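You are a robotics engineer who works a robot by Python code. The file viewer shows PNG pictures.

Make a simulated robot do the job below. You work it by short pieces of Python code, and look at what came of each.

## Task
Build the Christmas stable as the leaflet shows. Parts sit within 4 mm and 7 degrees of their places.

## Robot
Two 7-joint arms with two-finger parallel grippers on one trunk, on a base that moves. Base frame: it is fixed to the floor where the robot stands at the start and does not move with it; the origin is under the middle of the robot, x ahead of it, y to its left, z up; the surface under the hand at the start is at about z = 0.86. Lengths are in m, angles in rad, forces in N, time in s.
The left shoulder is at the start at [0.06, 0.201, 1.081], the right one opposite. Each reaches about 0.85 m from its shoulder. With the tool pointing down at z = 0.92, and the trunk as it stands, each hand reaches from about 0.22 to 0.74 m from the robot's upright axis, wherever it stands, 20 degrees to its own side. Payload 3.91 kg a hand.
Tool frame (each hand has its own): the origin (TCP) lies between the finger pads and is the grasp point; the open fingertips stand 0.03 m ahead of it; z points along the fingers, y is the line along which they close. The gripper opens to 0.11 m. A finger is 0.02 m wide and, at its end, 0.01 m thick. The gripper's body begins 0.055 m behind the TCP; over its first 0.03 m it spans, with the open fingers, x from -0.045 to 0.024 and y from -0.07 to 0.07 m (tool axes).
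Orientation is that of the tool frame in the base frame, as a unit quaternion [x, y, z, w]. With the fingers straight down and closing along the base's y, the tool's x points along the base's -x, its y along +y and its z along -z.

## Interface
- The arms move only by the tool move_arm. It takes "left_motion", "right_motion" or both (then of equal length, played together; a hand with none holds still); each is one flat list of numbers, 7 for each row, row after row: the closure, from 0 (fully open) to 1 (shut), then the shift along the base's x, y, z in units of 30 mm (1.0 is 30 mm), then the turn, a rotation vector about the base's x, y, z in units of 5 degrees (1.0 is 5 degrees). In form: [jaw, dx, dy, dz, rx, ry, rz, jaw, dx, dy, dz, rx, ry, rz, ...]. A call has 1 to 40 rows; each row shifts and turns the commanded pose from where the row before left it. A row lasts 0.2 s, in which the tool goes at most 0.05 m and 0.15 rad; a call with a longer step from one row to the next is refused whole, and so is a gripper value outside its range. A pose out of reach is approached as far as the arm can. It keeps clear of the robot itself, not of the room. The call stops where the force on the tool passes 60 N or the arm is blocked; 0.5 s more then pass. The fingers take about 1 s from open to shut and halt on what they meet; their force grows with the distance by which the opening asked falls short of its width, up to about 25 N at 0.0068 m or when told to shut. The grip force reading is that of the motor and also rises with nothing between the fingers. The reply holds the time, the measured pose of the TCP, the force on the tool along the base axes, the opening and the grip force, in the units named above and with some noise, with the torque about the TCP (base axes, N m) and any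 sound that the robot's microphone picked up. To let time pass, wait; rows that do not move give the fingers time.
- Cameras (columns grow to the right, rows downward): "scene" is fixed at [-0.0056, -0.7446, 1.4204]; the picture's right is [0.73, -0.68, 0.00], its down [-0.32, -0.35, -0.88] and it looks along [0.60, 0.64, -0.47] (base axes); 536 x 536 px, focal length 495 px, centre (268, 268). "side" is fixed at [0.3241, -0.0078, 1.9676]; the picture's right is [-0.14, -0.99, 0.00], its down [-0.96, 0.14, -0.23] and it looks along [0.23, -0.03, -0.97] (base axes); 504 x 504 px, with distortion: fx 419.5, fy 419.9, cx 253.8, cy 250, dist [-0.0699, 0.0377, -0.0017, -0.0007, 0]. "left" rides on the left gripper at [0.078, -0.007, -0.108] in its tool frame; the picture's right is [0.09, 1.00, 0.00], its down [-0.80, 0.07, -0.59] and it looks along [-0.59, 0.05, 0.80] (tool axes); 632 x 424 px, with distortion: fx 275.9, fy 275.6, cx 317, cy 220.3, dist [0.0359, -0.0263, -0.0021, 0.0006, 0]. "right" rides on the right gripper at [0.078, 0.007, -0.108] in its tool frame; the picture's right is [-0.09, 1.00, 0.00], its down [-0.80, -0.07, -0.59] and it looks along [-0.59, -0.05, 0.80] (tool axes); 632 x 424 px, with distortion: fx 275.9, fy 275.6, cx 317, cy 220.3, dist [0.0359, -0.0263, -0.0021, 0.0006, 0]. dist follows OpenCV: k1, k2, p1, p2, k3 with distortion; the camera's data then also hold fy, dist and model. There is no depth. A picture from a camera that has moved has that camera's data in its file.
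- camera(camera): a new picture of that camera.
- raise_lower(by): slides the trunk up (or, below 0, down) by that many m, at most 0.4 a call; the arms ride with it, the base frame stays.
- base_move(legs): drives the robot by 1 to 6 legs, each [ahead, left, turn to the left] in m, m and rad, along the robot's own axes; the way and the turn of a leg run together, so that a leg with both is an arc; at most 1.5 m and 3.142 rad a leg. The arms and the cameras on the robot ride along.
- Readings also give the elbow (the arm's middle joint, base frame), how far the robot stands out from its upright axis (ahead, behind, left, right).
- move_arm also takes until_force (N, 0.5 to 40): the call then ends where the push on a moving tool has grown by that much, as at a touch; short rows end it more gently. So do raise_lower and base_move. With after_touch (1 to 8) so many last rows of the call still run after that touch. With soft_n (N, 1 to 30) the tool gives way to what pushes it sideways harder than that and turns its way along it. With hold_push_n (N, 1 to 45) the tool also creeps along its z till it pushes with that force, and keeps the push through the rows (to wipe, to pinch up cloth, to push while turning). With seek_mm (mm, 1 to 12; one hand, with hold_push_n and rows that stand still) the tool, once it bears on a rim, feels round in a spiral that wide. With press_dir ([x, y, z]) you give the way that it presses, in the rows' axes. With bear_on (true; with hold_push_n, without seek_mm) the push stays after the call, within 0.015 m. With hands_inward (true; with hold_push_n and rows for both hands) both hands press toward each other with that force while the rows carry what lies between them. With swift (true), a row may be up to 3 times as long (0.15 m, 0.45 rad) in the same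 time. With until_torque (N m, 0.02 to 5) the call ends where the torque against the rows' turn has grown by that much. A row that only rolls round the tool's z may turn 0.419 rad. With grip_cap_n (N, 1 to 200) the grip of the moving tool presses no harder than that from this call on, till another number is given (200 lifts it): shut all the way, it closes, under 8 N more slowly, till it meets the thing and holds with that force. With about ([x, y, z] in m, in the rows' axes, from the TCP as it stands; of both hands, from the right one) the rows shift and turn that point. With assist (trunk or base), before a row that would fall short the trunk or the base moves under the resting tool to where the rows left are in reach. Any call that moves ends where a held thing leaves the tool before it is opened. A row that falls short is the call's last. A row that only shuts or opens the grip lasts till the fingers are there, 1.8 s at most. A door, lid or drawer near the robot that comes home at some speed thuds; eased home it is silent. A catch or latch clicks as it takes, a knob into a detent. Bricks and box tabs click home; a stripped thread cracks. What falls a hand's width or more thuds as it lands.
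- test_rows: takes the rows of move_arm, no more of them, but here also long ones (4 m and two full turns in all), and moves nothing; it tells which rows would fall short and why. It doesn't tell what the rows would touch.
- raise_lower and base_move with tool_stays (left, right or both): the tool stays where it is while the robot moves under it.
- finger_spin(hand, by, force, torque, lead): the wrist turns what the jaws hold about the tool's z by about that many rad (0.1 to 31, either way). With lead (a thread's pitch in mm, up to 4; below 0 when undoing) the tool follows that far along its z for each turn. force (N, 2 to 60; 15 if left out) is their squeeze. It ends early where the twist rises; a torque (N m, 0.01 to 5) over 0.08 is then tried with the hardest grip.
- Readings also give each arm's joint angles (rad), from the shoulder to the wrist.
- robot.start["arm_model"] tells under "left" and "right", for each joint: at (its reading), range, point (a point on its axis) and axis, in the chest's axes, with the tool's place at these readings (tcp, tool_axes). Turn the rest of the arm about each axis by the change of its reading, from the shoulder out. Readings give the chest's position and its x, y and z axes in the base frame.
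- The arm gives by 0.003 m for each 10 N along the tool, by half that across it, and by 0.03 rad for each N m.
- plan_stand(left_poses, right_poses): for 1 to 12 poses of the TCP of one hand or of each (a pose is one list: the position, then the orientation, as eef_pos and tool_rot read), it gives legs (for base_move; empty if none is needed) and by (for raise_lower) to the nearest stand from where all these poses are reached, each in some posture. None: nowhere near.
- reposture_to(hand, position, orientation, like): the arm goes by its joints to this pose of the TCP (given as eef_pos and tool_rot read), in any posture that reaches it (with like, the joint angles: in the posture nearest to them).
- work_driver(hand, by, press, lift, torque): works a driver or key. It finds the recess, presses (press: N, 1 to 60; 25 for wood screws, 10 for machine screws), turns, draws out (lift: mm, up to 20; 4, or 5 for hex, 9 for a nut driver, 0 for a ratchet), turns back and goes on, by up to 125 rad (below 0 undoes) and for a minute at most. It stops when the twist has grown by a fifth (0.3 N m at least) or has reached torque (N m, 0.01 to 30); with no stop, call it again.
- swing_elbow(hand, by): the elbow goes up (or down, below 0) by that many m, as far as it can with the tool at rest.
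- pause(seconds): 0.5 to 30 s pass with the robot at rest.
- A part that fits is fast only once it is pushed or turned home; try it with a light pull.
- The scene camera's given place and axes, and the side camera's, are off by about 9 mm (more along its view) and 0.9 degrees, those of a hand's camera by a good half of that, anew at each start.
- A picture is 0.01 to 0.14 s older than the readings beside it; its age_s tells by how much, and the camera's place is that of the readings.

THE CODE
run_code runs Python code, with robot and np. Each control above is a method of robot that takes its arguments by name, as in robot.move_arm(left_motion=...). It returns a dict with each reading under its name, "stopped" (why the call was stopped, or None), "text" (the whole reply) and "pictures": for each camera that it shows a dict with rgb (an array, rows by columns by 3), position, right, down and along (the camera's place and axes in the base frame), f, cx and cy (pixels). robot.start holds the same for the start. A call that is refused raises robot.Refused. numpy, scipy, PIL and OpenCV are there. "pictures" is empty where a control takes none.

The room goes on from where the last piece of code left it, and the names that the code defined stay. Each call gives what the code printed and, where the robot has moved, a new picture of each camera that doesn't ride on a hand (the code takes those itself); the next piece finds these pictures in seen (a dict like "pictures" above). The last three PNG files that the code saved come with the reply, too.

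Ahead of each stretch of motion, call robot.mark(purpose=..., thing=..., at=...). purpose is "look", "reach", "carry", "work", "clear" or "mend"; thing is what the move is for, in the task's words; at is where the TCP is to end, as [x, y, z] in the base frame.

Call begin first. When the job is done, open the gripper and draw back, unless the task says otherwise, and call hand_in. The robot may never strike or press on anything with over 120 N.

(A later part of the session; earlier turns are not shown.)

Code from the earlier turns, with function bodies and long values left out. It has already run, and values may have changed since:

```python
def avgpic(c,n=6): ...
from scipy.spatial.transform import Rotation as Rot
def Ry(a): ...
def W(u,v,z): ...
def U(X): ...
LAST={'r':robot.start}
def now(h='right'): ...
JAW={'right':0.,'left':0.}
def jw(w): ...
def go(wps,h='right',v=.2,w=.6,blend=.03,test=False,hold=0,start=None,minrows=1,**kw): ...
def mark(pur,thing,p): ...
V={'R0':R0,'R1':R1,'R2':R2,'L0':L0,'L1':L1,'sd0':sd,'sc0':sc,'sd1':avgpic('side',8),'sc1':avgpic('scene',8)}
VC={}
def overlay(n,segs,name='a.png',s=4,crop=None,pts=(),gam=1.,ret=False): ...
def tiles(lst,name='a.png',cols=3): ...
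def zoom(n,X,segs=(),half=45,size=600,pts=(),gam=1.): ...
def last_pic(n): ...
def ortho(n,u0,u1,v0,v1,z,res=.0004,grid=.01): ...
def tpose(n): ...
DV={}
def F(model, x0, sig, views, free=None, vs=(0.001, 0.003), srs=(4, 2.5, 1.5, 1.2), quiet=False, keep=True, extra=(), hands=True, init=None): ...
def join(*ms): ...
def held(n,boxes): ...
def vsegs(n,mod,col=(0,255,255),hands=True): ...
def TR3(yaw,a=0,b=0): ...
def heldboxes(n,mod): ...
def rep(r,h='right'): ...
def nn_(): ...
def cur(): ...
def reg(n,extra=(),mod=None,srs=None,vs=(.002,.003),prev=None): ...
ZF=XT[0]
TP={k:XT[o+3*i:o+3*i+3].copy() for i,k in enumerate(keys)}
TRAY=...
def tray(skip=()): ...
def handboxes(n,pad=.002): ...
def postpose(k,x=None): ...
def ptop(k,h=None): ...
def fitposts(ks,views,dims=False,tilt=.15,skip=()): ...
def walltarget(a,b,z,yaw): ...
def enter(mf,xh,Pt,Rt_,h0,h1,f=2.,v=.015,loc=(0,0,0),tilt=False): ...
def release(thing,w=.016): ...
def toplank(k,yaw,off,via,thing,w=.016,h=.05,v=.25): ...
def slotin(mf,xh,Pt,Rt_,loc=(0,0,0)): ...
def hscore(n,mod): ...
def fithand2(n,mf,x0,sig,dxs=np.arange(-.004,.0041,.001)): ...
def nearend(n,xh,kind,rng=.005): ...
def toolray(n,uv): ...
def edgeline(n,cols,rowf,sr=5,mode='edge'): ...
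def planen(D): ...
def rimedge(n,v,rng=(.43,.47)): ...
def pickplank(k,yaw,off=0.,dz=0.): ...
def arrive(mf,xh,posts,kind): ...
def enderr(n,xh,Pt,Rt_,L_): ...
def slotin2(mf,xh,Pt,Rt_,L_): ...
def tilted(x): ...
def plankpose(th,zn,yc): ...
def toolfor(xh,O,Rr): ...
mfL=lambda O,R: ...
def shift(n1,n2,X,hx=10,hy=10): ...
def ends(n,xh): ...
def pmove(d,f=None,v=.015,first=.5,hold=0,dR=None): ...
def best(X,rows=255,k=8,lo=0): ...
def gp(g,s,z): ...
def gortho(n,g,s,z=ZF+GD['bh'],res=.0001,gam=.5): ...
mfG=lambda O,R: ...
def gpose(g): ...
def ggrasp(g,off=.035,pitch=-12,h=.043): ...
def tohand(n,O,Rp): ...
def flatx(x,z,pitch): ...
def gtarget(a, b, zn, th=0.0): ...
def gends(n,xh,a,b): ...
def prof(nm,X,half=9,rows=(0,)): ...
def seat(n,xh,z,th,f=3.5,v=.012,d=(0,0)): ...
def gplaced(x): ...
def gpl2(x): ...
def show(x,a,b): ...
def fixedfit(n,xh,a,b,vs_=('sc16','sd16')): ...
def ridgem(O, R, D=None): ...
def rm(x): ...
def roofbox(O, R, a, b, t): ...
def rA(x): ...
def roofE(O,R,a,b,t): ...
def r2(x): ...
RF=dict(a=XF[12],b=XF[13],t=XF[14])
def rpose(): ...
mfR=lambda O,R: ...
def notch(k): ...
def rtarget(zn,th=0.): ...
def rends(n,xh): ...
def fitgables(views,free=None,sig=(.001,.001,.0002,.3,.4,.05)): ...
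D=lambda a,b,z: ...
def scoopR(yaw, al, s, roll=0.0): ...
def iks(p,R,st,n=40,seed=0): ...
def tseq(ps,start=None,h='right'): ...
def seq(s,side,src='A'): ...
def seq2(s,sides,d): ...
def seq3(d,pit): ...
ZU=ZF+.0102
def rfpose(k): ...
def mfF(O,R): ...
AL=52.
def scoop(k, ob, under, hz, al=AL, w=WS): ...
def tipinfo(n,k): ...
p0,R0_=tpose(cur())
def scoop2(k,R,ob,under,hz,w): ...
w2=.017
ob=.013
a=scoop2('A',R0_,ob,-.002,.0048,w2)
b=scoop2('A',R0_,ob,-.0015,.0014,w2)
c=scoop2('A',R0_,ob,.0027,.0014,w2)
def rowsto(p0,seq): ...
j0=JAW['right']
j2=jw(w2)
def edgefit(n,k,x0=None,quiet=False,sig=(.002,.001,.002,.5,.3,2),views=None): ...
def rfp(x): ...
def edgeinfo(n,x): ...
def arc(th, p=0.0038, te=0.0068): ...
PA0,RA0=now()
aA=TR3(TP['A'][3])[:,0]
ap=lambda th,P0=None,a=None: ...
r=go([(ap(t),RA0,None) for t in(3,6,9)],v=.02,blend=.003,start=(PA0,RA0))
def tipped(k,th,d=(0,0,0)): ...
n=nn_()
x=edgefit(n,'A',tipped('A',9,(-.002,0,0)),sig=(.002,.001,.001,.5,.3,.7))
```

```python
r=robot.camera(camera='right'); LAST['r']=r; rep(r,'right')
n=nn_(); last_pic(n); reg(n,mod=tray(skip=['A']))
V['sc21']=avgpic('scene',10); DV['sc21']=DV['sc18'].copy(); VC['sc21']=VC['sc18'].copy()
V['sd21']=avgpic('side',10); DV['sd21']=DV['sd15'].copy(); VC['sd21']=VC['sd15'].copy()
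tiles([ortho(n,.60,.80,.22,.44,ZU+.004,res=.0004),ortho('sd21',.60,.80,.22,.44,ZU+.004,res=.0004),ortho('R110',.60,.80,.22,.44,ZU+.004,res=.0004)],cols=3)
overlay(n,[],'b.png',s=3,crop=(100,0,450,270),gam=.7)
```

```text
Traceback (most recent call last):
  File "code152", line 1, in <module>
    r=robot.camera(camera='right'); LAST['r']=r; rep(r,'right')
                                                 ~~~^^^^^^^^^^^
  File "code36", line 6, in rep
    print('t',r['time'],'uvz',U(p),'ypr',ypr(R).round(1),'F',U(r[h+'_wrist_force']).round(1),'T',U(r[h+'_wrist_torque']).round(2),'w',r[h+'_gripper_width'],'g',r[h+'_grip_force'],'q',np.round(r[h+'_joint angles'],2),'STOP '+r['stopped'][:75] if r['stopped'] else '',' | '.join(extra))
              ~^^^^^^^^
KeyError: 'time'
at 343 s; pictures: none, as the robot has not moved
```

```python
print(r.keys())
n=nn_(); V[n]=avgpic('right',6); V[n]['jaw_w']=0.; reg(n,mod=tray(skip=['A']))
V['sc21']=avgpic('scene',10); DV['sc21']=DV['sc18'].copy(); VC['sc21']=VC['sc18'].copy()
V['sd21']=avgpic('side',10); DV['sd21']=DV['sd15'].copy(); VC['sd21']=VC['sd15'].copy()
tiles([ortho(n,.60,.80,.22,.44,ZU+.004,res=.0004),ortho('sd21',.60,.80,.22,.44,ZU+.004,res=.0004),ortho('R110',.60,.80,.22,.44,ZU+.004,res=.0004)],cols=3)
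overlay(n,[],'b.png',s=3,crop=(100,0,450,270),gam=.7)
```

```text
dict_keys(['stopped', 'text', 'taken', 'pictures'])
 reg R113 score [0.75, 0.75, 0.68, 0.44] [-2.2  1.6 -0.7] [ 0.22 -0.31  0.09]
at 343 s; pictures: a.png, b.png
```

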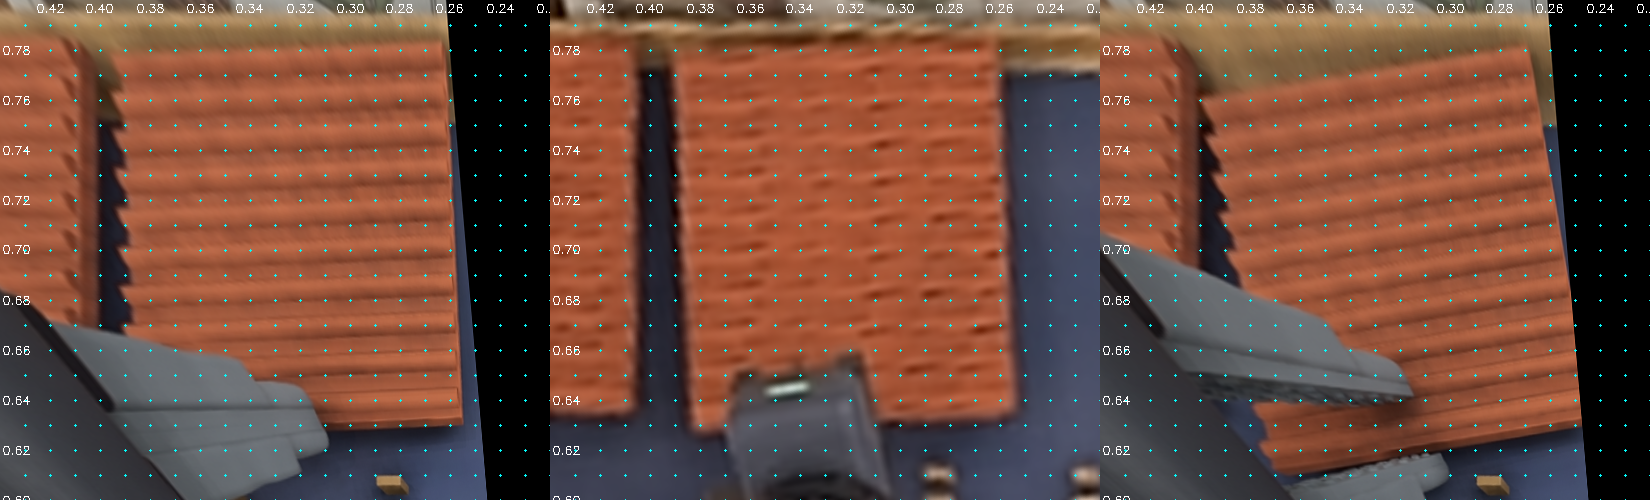

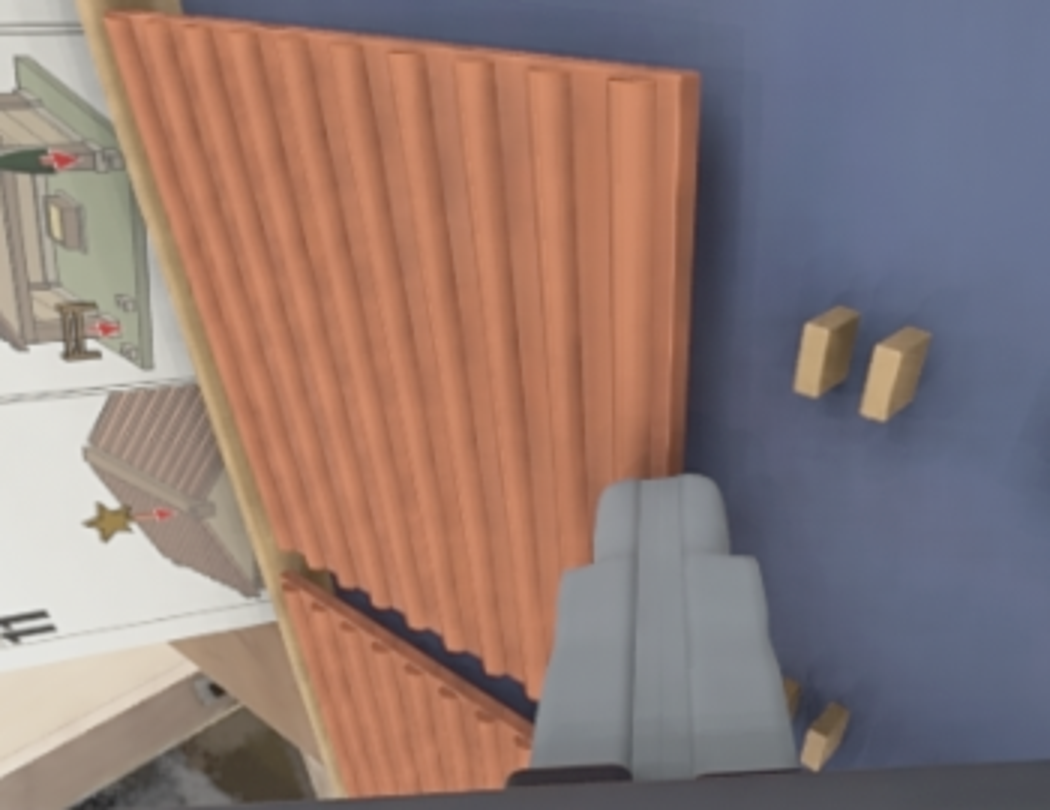

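```python
x=F(lambda x:mfF(W(x[0],x[1],ZU),TR3(x[2])),[.7075,.3225,2.2],[.003,.003,1],[n,'sd21','sc21'],free=[],extra=tray(skip=['A'])[2],srs=(4,3,2,1.2))
TP['A']=np.r_[x[:2],ZU,x[2],0,0]; TRAY['A']=mfF(*rfpose('A'))
O,Rr=rfpose('A'); print([U(O+Rr@[a*RF['a']/2,b*RF['b']/2,0]).round(4) for a in(-1,1) for b in(-1,1)])
O,Rr=rfpose('B'); print([U(O+Rr@[a*RF['a']/2,b*RF['b']/2,0]).round(4) for a in(-1,1) for b in(-1,1)])
tiles([zoom(n,W(.70,.30,.876),vsegs(n,tray()),half=(130,110),size=650,gam=.7),ortho('R34',.74,.80,.16,.28,.880,res=.0002),ortho('R34',.74,.80,.16,.28,ZF,res=.0002)],cols=3)
```

```text
fit [0.7077 0.324  2.651 ] 
 +- [0.0001 0.     0.0403]
 n 244 med 0.53 inl 0.48
[array([0.6361, 0.2553, 0.8739]), array([0.6301, 0.3857, 0.8739]), array([0.7853, 0.2622, 0.8739]), array([0.7792, 0.3926, 0.8739])]
[array([0.6356, 0.4077, 0.8739]), array([0.6357, 0.5382, 0.8739]), array([0.7848, 0.4075, 0.8739]), array([0.7849, 0.538 , 0.8739])]
at 343 s; pictures: a.png
```

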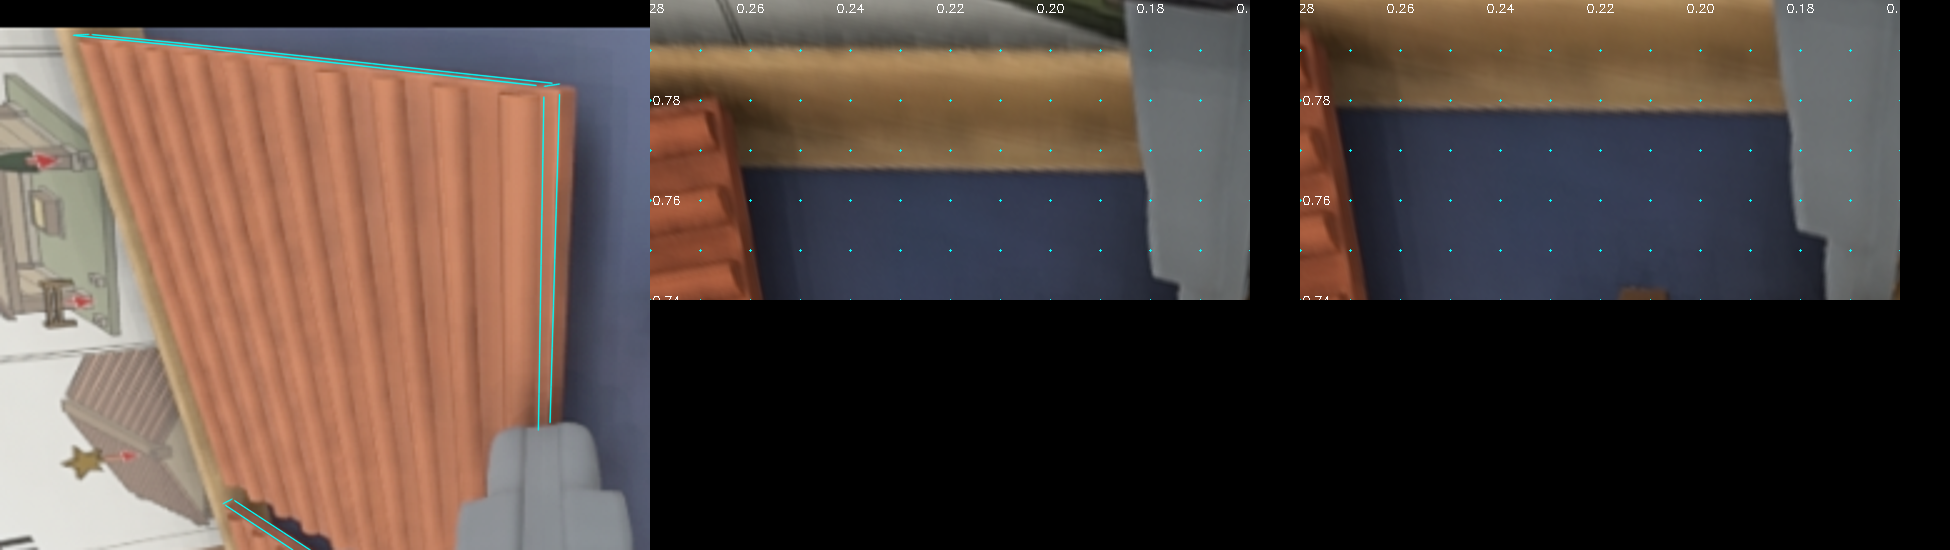

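```python
x=F(lambda x:mfF(W(x[0],x[1],ZU),TR3(x[2])),[.7052,.3245,2.0],[.002,.002,1],[n,'sd21','sc21'],free=[],extra=tray(skip=['A'])[2],srs=(2,1.5,1.2))
TP['A']=np.r_[x[:2],ZU,x[2],0,0]; TRAY['A']=mfF(*rfpose('A'))
O,Rr=rfpose('A'); print([U(O+Rr@[a*RF['a']/2,b*RF['b']/2,0]).round(4) for a in(-1,1) for b in(-1,1)])
tiles([zoom(n,W(.70,.30,.876),vsegs(n,tray()),half=(130,110),size=650,gam=.7),zoom('R106',W(.78,.065,.87),half=(45,38),size=650,gam=.7)],cols=2)
```

```text
fit [0.7047 0.3239 2.5497] 
 +- [0.0001 0.     0.0381]
 n 229 med 0.39 inl 0.61
[array([0.6331, 0.2554, 0.8739]), array([0.6272, 0.3858, 0.8739]), array([0.7822, 0.2621, 0.8739]), array([0.7764, 0.3924, 0.8739])]
at 343 s; pictures: a.png
```

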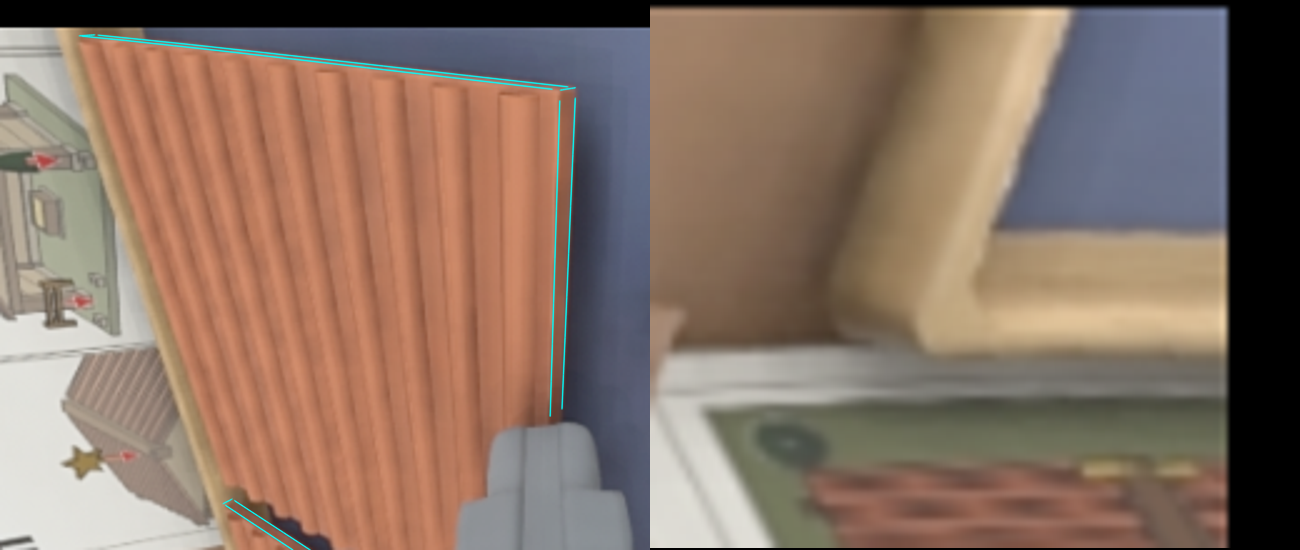

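```python
AL=45.; w2=.030
Rg_=scoopR(1.0,AL,-1); p0,R0_=tpose(n)
mark('mend','first roof plate',scoop2('A',Rg_,.003,.008,.0012,w2))
a=scoop2('A',Rg_,.003,-.012,.014,w2); b=scoop2('A',Rg_,.003,-.004,.006,w2); c=scoop2('A',Rg_,.003,-.004,-.001,w2)
r=go([(p0-R0_[:,2]*.012+[0,0,.004],R0_,jw(.004)),(a,Rg_,jw(w2)),(b,Rg_,None)],v=.03,w=.2,start=(p0,R0_),blend=.004,hold=1,grip_cap_n=200)
n=nn_(); last_pic(n); reg(n,mod=tray()); tipinfo(n,'A'); p0,R0_=tpose(n)
c=scoop2('A',R0_,.003,-.004,-.001,w2)
r=go([(c,R0_,None)],v=.008,start=(p0,R0_),until_force=1.5)
n=nn_(); last_pic(n); reg(n,mod=tray()); tipinfo(n,'A')
overlay(n,vsegs(n,tray()),'a.png',s=2.5,crop=(100,0,450,270),gam=.7)
```

```text
t 345.6 uvz [0.6174 0.3211 0.9079] ypr [ 91.   -0.1 -44.5] F [0.8 0.1 0.3] T [-0.01  0.02  0.01] w 0.0301 g 0.1 q [-0.28  1.24 -1.18  1.73  0.27  0.06 -0.63]  
 reg R114 score [0.79, 0.79, 0.79, 0.42] [-2.1  1.5 -1.2] [ 0.04 -0.12  0.17]
 tip under -4.4 along edge 2.5, corner over floor 4.3; edge: from pad 2.6, purchase -3.7; tilt 45.4 roll 0.0
t 347.2 uvz [0.6182 0.3224 0.9053] ypr [ 91.2  -0.1 -44.5] F [-0.3 -0.7 -0.1] T [-0.05  0.04 -0.01] w 0.0301 g 0.0 q [-0.27  1.24 -1.18  1.73  0.27  0.06 -0.63] STOP stopped in row 6 (right hand): the force on the tool changed by as much as  
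 reg R115 score [0.79, 0.79, 0.79, 0.4] [-2.3  1.1 -1.6] [ 0.12 -0.12  0.02]
 tip under -3.8 along edge 3.2, corner over floor 1.3; edge: from pad 4.3, purchase -1.2; tilt 45.4 roll -0.0
at 347 s; pictures: scene, side, a.png
```

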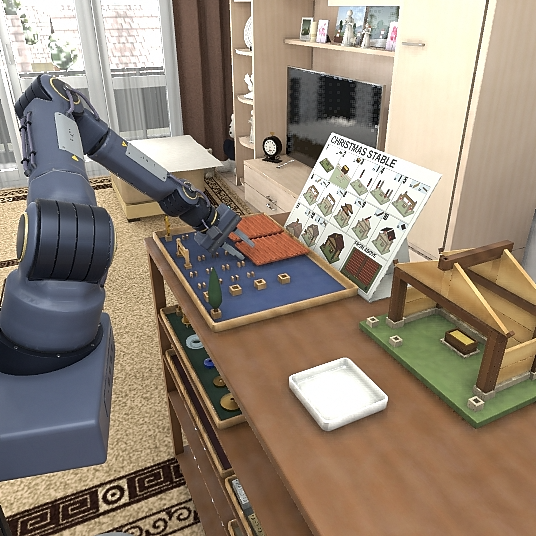

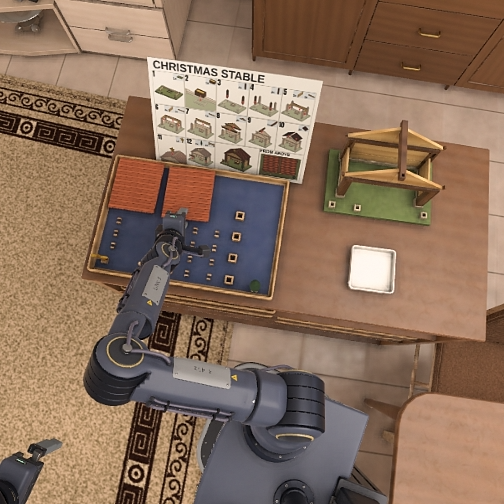

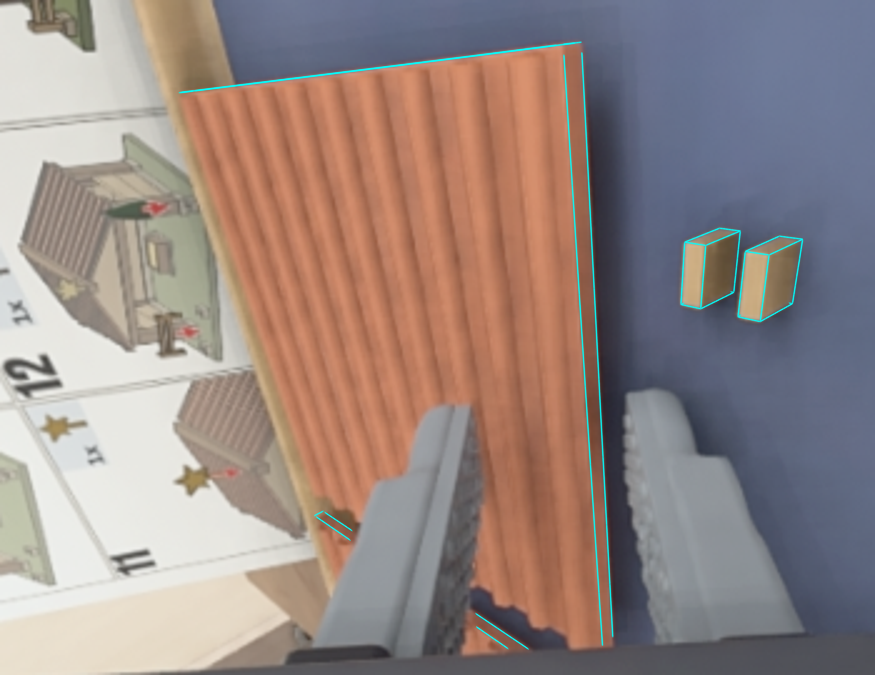

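```python
p0,R0_=now(); aA=TR3(1.)[:,0]
r=go([(p0+aA*.009+[0,0,.0001],R0_,None),(p0+aA*.0135+[0,0,.0006],R0_,None)],v=.008,start=(p0,R0_),blend=.001,until_force=3.5)
n=nn_(); last_pic(n); reg(n,mod=tray(skip=['A']))
V['sc21']=avgpic('scene',10); V['sd21']=avgpic('side',10)
tiles([overlay(n,vsegs(n,tray()),s=2.5,crop=(100,0,450,270),gam=.7,ret=True),zoom('sc21',W(.70,.33,.875),half=(45,38),size=800,gam=.7)],cols=2)
```

```text
t 348.7 uvz [0.6205 0.3219 0.9045] ypr [ 91.1  -0.  -44.5] F [2.  1.  2.2] T [ 0.03 -0.11 -0.01] w 0.0293 g 0.1 q [-0.27  1.24 -1.18  1.72  0.27  0.06 -0.63] STOP stopped in row 5 (right hand): the force on the tool changed by as much as  
 reg R116 score [0.77, 0.77, 0.75, 0.39] [-2.5  0.5 -1.1] [ 0.05 -0.12  0.16]
at 349 s; pictures: scene, side, a.png
```

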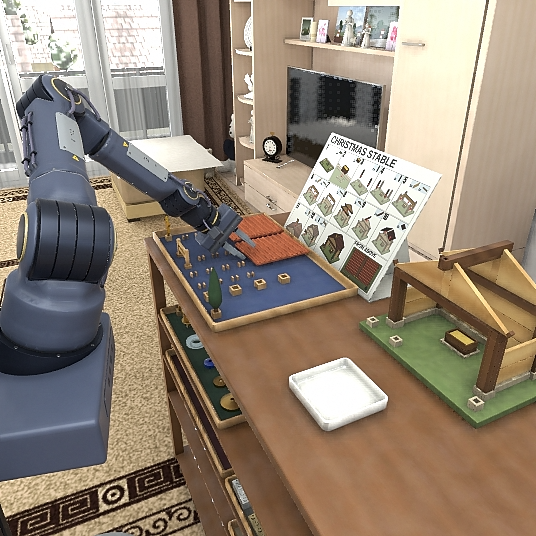

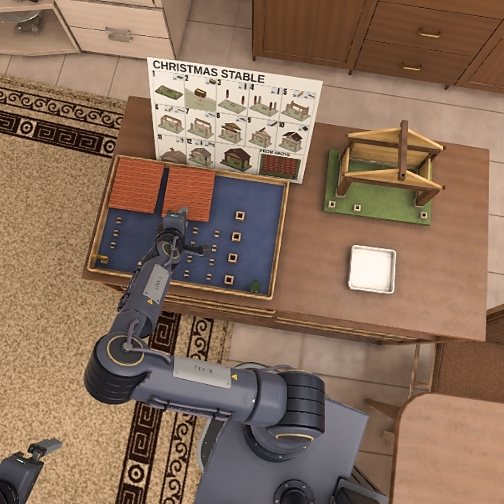

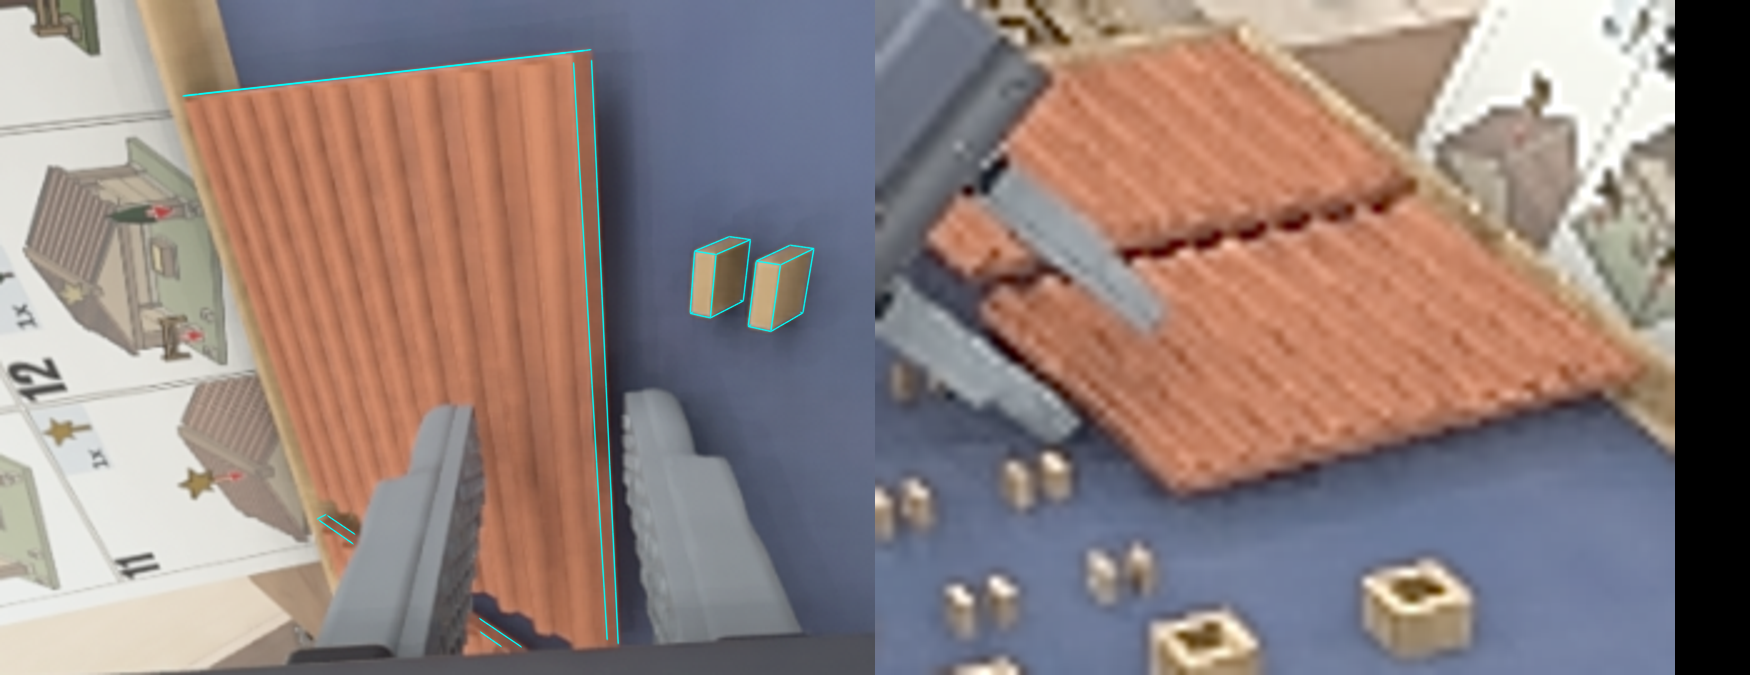

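```python
tipinfo(n,'A')
p0,R0_=now()
r=go([(p0+[0,0,.0012],R0_,None),(p0+aA*.003+[0,0,.0012],R0_,None)],v=.006,start=(p0,R0_),blend=.0005)
n=nn_(); last_pic(n); reg(n,mod=tray()); tipinfo(n,'A')
```

```text
tip under -1.5 along edge 2.2, corner over floor 1.3; edge: from pad 2.6, purchase 0.5; tilt 45.4 roll -0.0
t 350.3 uvz [0.6235 0.3213 0.905 ] ypr [ 91.1  -0.1 -44.4] F [-1.5 -0.5  0.8] T [ 0.01 -0.01  0.04] w 0.0302 g 0.2 q [-0.26  1.24 -1.18  1.72  0.26  0.06 -0.63]  
 reg R117 score [0.79, 0.79, 0.79, 0.44] [-2.4  1.5 -0.8] [-0.04  0.05  0.11]
 tip under 1.2 along edge 2.2, corner over floor 1.8; edge: from pad 0.4, purchase 2.0; tilt 45.7 roll 0.2
at 350 s; pictures: scene, side
```

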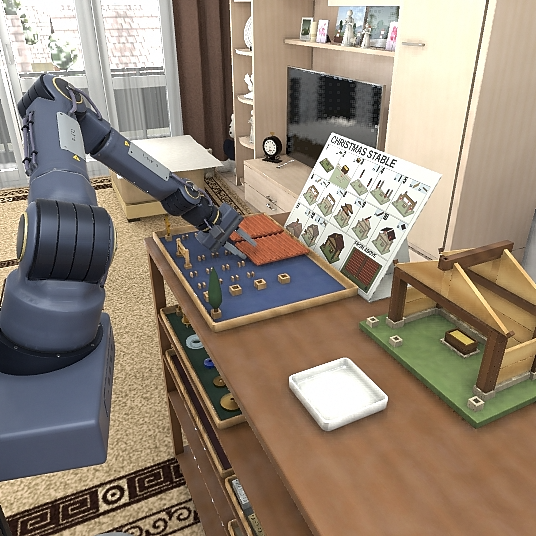

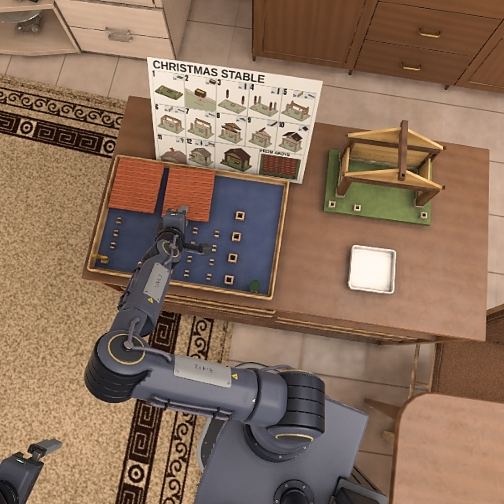

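```python
p0,R0_=now()
r=go([(p0+aA*.0035+[0,0,.0005],R0_,None),(p0+aA*.008+[0,0,.0015],R0_,None)],v=.006,start=(p0,R0_),blend=.001,until_force=4)
n=nn_(); last_pic(n); reg(n,mod=tray(skip=['A'])); tipinfo(n,'A')
V['sc21']=avgpic('scene',10); V['sd21']=avgpic('side',10)
tiles([overlay(n,vsegs(n,tray()),s=2.5,crop=(100,0,450,270),gam=.7,ret=True),zoom('sc21',W(.70,.33,.875),half=(45,38),size=800,gam=.7)],cols=2)
```

```text
t 352.6 uvz [0.6309 0.3206 0.9076] ypr [ 91.1  -0.  -44.5] F [-0.4  0.7 -0.9] T [-0.01  0.04  0.  ] w 0.0305 g 0.4 q [-0.24  1.23 -1.18  1.7   0.25  0.07 -0.64]  
 reg R118 score [0.78, 0.78, 0.41, 0.35] [-2.6  2.8 -2.1] [-0.13  0.01  0.06]
 tip under 8.4 along edge 2.5, corner over floor 3.0; edge: from pad -5.6, purchase 6.2; tilt 45.5 roll 0.2
at 353 s; pictures: scene, side, a.png
```

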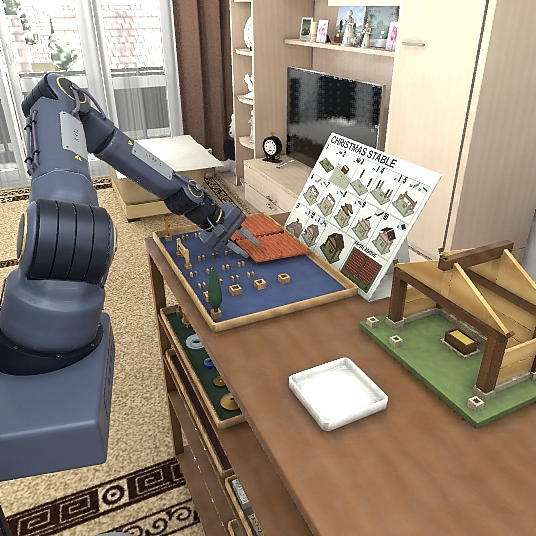

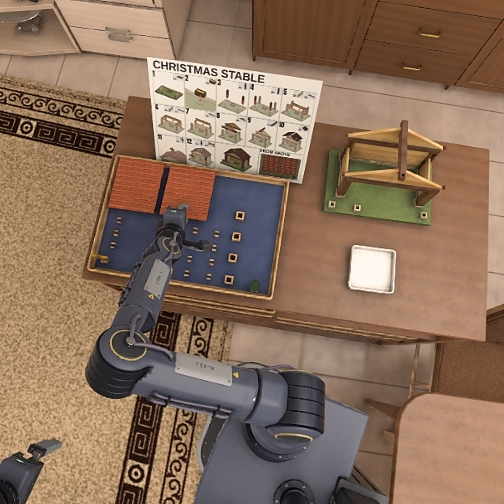

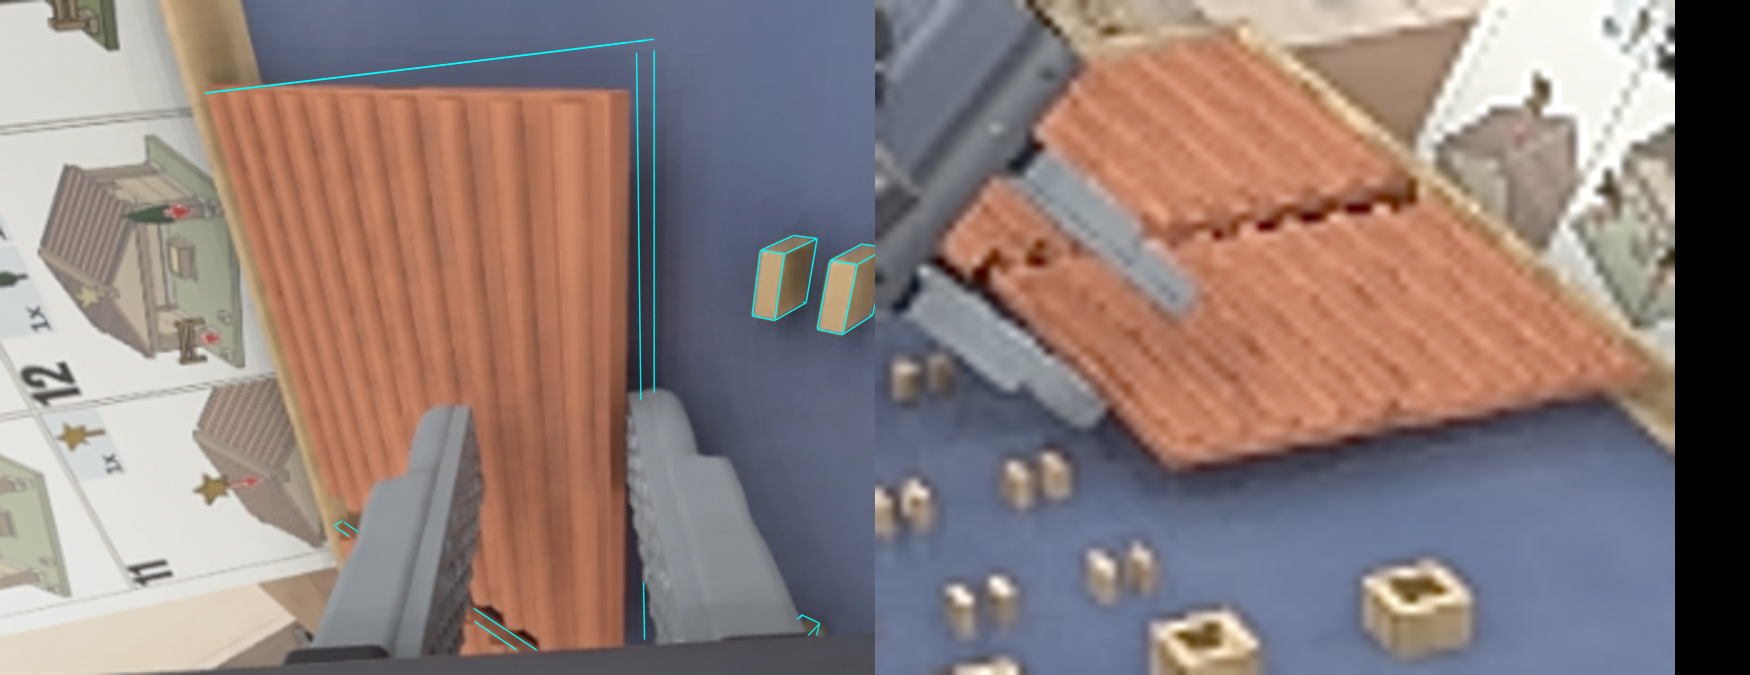

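```python
def byfar(x): # far lower edge's middle (u,v,z), yaw, roll, tilt -> centre pose
    Rr=TR3(x[3])@Ry(np.radians(x[5]))@Rot.from_rotvec([np.radians(x[4]),0,0]).as_matrix(); return W(x[0],x[1],x[2])-Rr[:,0]*RF['a']/2,Rr
def farfit(n,k,x0,sig=(.0015,.002,.0015,1,.5,1.5),views=None,srs=(3,2,1.2)):
    x=F(lambda x:mfF(*byfar(x)),x0,sig,views or [n,'sc21','sd21'],free=[],extra=tray(skip=[k])[2]+handboxes(n,.001),srs=srs)
    p,R=tpose(n); w=V[n]['jaw_w']; O,Rr=byfar(x); e=R.T@(O+Rr@[-RF['a']/2,0,0]-p)
    print(' edge: from pad %.1f purchase %.1f along %.1f; rel. angle %.1f, rel. yaw %.1f'%((w/2-e[1])*1e3,(.03-e[2])*1e3,e[0]*1e3,np.degrees(np.arcsin(-Rr[:,0]@R[:,1])),np.degrees(np.arcsin(Rr[:,0]@R[:,0]))))
    M=mfF(O,Rr); tiles([overlay(n,vsegs(n,join(tray(skip=[k]),M)),s=2.2,crop=(100,0,450,270),gam=.7,ret=True),zoom('sc21',O,vsegs('sc21',M),half=(45,38),size=700,gam=.7)],cols=2); return x
XA=farfit(n,'A',[.7825,.3275,ZU-.001,-1,0,2.5])
```

```text
fit [ 0.7858  0.3258  0.8716 -0.1917 -0.3706  1.4094] 
 +- [0.0003 0.0001 0.0005 0.0421 0.1159 0.2091]
 n 261 med 0.45 inl 0.56
 edge: from pad 0.0 purchase 2.6 along -2.9; rel. angle 44.1, rel. yaw 1.4
at 353 s; pictures: a.png
```

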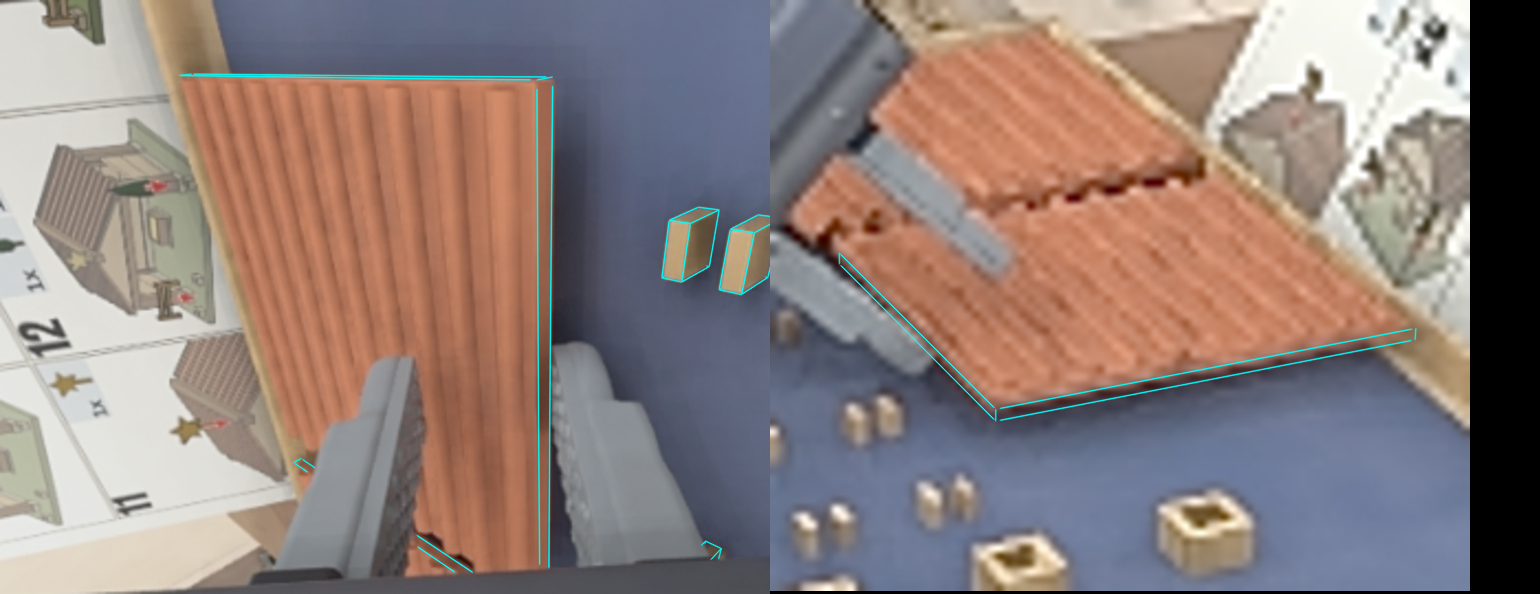

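```python
V['scT']=V['sc20']; DV['scT']=DV['sc18'].copy(); VC['scT']=VC['sc18'].copy()
Aold=mfF(W(.696,.3191,ZU),TR3(9.5))
F(lambda x:join(tray(skip=['A']),Aold),[],[],['scT'],vs=(.002,.002),srs=(2,1.2))
DV['sc21']=DV['scT'].copy(); VC['sc21']=VC['scT'].copy()
for th,u in[(2.2,.7825),(3,.7825),(4,.783)]:
    XA=farfit(n,'A',[u,.3262,ZU,-.5,0,th],sig=(.001,.002,.001,1,.3,.7),srs=(2,1.2))
```

```text
n 199 med 0.32 inl 0.63
  scT 199 [-0.5 -1.7  0.4] [-0.07 -0.08 -0.03] +- [0.7 1.2 0.9]
fit [ 0.7841  0.3254  0.8723 -0.6834 -0.6124  1.9854] 
 +- [0.0003 0.0001 0.0004 0.0598 0.131  0.2116]
 n 239 med 0.49 inl 0.51
 edge: from pad 0.5 purchase 5.3 along -3.8; rel. angle 43.5, rel. yaw 1.9
fit [ 0.7849  0.3254  0.8727 -0.7437 -0.2426  2.0133] 
 +- [0.0003 0.0001 0.0005 0.0656 0.2123 0.2138]
 n 210 med 0.53 inl 0.48
 edge: from pad 1.3 purchase 5.1 along -3.9; rel. angle 43.5, rel. yaw 1.9
fit [ 0.7854  0.3256  0.8718 -0.7335 -0.3679  3.3264] 
 +- [0.0003 0.0001 0.0004 0.0593 0.1148 0.184 ]
 n 235 med 0.44 inl 0.54
 edge: from pad 3.5 purchase 6.4 along -4.0; rel. angle 42.1, rel. yaw 1.9
at 353 s; pictures: a.png
```

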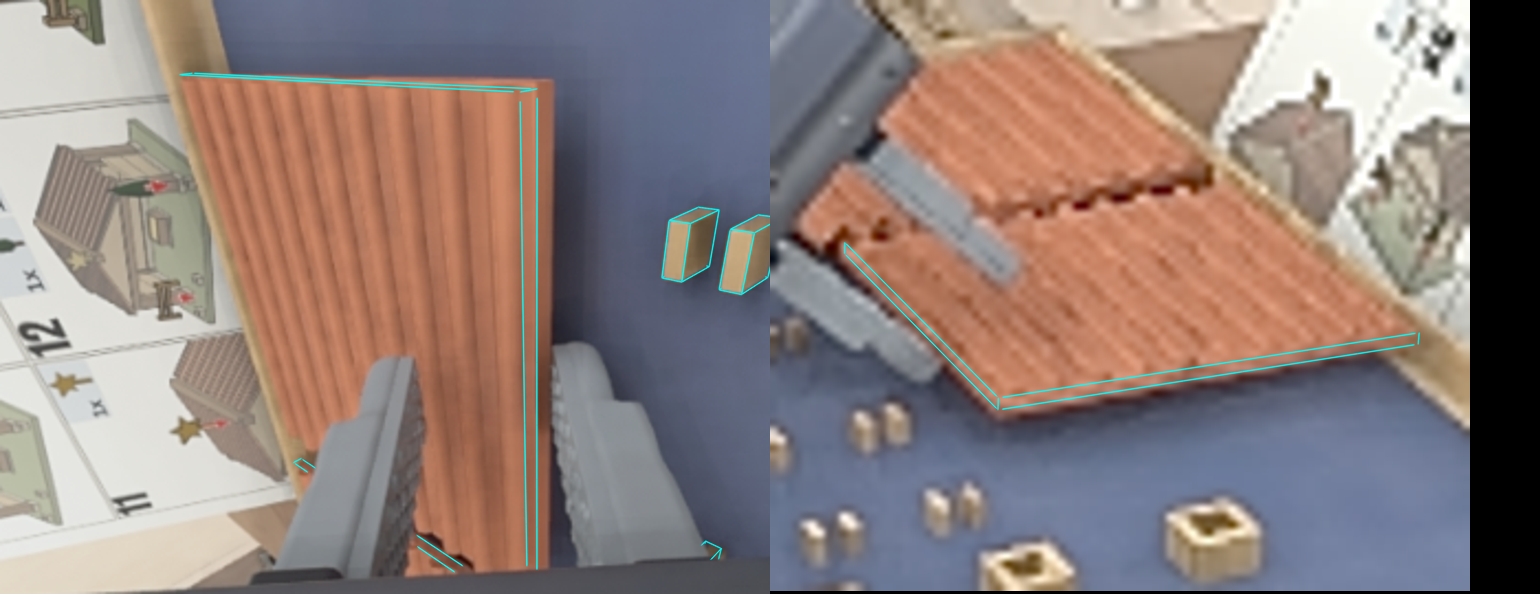

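```python
p0,R0_=now(); aA=TR3(0.)[:,0]
r=go([(p0+aA*.005+[0,0,.004],R0_,None)],v=.006,start=(p0,R0_),until_force=4)
n=nn_(); last_pic(n); reg(n,mod=tray(skip=['A']))
V['sc21']=avgpic('scene',10); V['sd21']=avgpic('side',10)
def contactpose(n,pur,zf,yaw=-.5,vf=.3256,uf=None):
    # plate with its near lower edge on the lower pad at this purchase and its far edge at height zf
    p,R=tpose(n); E=p+R@[0,V[n]['jaw_w']/2,.03-pur]; th=np.degrees(np.arcsin((E[2]-zf)/RF['a']))
    return np.r_[U(E)[0]+RF['a']*np.cos(np.radians(th)),vf,zf,yaw,0,th]
for pur in(.006,.009,.012):
    x0=contactpose(n,pur,ZU-.002); print(x0); XA=farfit(n,'A',x0,sig=(.001,.002,.001,1,.3,.5),srs=(1.5,1.2))
```

```text
t 354.5 uvz [0.6352 0.3209 0.91  ] ypr [ 91.2   0.  -44.4] F [-1.  -0.6 -0.8] T [-0.05  0.02 -0.03] w 0.0302 g 0.0 q [-0.23  1.22 -1.18  1.69  0.25  0.08 -0.65]  
 reg R119 score [0.79, 0.79, 0.43, 0.41] [-2.1  2.4 -0.8] [-0.23  0.11  0.07]
[ 0.7881  0.3256  0.8719 -0.5     0.      3.6495]
fit [ 0.7872  0.3259  0.8714 -0.2533  0.6367  4.3434] 
 +- [0.0003 0.0001 0.0004 0.043  0.1192 0.1691]
 n 243 med 0.44 inl 0.56
 edge: from pad 0.4 purchase 7.4 along -3.2; rel. angle 41.3, rel. yaw 1.5
[ 0.7859  0.3256  0.8719 -0.5     0.      4.4755]
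fit [ 0.7867  0.3258  0.8708 -0.3458 -0.368   4.4082] 
 +- [0.0003 0.0001 0.0004 0.0453 0.1276 0.1765]
 n 228 med 0.46 inl 0.56
 edge: from pad -0.3 purchase 7.5 along -3.4; rel. angle 41.3, rel. yaw 1.6
[ 0.7836  0.3256  0.8719 -0.5     0.      5.3024]
fit [ 0.7857  0.3257  0.8708 -0.3341 -0.3956  4.8441] 
 +- [0.0003 0.0001 0.0004 0.0454 0.1246 0.192 ]
 n 227 med 0.44 inl 0.54
 edge: from pad -0.1 purchase 8.9 along -3.3; rel. angle 40.8, rel. yaw 1.5
at 355 s; pictures: scene, side, a.png
```

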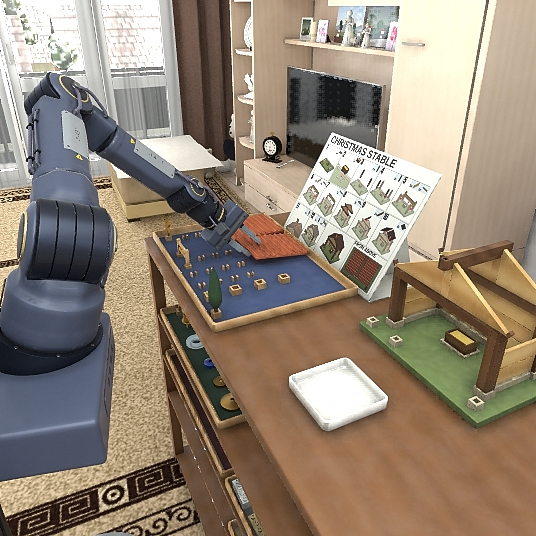

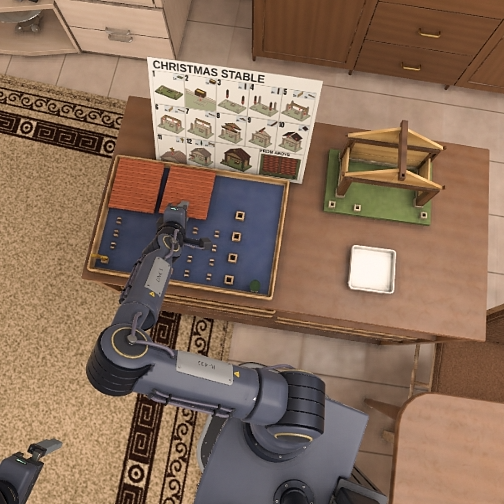

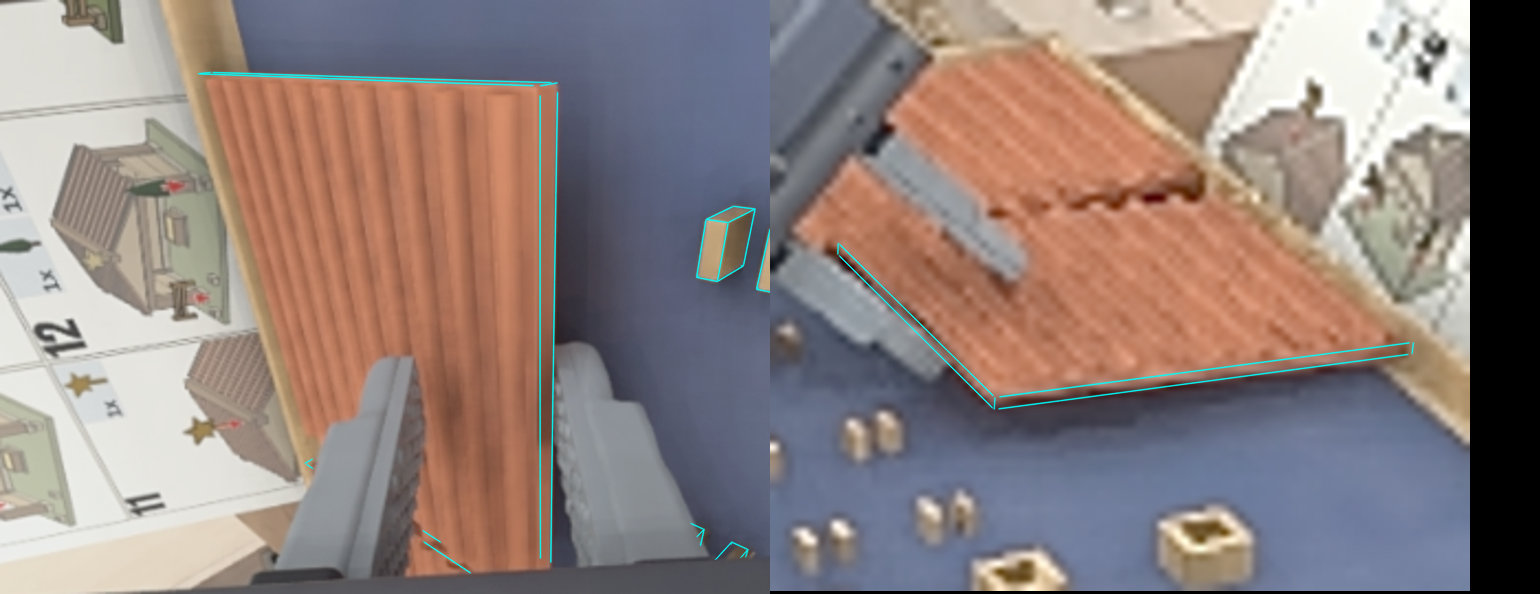

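```python
def arcpose(far,th,al,pur,w,v,yaw=0.):
    R=scoopR(yaw,al,-1); t=np.radians(th); C=W(far[0]-RF['a']*np.cos(t),v,far[1]+RF['a']*np.sin(t)); return C-R@[0,w/2,.03-pur],R
p0,R0_=tpose(n); x0=contactpose(n,.0105,ZU-.002); far=(x0[0],x0[2]); vv=U(p0)[1]; print(x0,vv)
mark('work','first roof plate',arcpose(far,30,35,.011,.03,vv)[0])
wps=[(*arcpose(far,th,al,.0108,.030,vv+dv,yw),None) for th,al,yw,dv in[(9,44,.9,0),(13,42.5,.5,0),(18,40.5,0,0)]]
r=go(wps,v=.025,w=.1,start=(p0,R0_),blend=.004,until_force=4)
n=nn_(); last_pic(n); held(n,heldboxes(n,mfF(*byfar(contactpose(n,.012,ZU-.006))))); reg(n,mod=tray(skip=['A'])); V[n].pop('held')
V['sc21']=avgpic('scene',10); V['sd21']=avgpic('side',10)
for pur in(.009,.013,.017):
    x0=contactpose(n,pur,ZU-.008); print(x0); XA=farfit(n,'A',x0,sig=(.0015,.002,.002,1,.5,.7),srs=(2,1.2))
```

```text
[ 0.7847  0.3256  0.8719 -0.5     0.      4.8888] 0.3232962119503463
t 356.8 uvz [0.6413 0.3218 0.9436] ypr [ 89.7   0.2 -49.6] F [-0.4 -0.2  0.2] T [0.   0.   0.03] w 0.0301 g 0.3 q [-0.3   1.26 -1.28  1.71  0.26  0.09 -0.6 ]  
 reg R120 score [0.68, 0.67, 0.67, 0.43] [-1.8  0.5 -1.9] [ 0.12  0.09 -0.88]
[ 0.7861  0.3256  0.8659 -0.5     0.     19.8433]
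fit [ 0.7868  0.3237  0.8668 -1.2056  0.9474 19.4448] 
 +- [0.0004 0.0002 0.0005 0.1192 0.1281 0.1594]
 n 194 med 0.48 inl 0.52
 edge: from pad 0.1 purchase 8.7 along -4.4; rel. angle 21.0, rel. yaw 0.1
[ 0.7821  0.3256  0.8659 -0.5     0.     20.9057]
fit [ 0.7793  0.3242  0.8659 -0.9181  0.414  21.7896] 
 +- [0.0004 0.0001 0.0004 0.1034 0.1183 0.1308]
 n 194 med 0.38 inl 0.61
 edge: from pad 0.3 purchase 15.9 along -4.0; rel. angle 18.7, rel. yaw -0.1
[ 0.778   0.3256  0.8659 -0.5     0.     21.9758]
fit [ 0.7787  0.3241  0.8662 -0.8916  0.4053 21.9054] 
 +- [0.0004 0.0001 0.0004 0.1056 0.123  0.1267]
 n 187 med 0.35 inl 0.68
 edge: from pad 0.4 purchase 16.7 along -3.9; rel. angle 18.5, rel. yaw -0.2
at 357 s; pictures: scene, side, a.png
```

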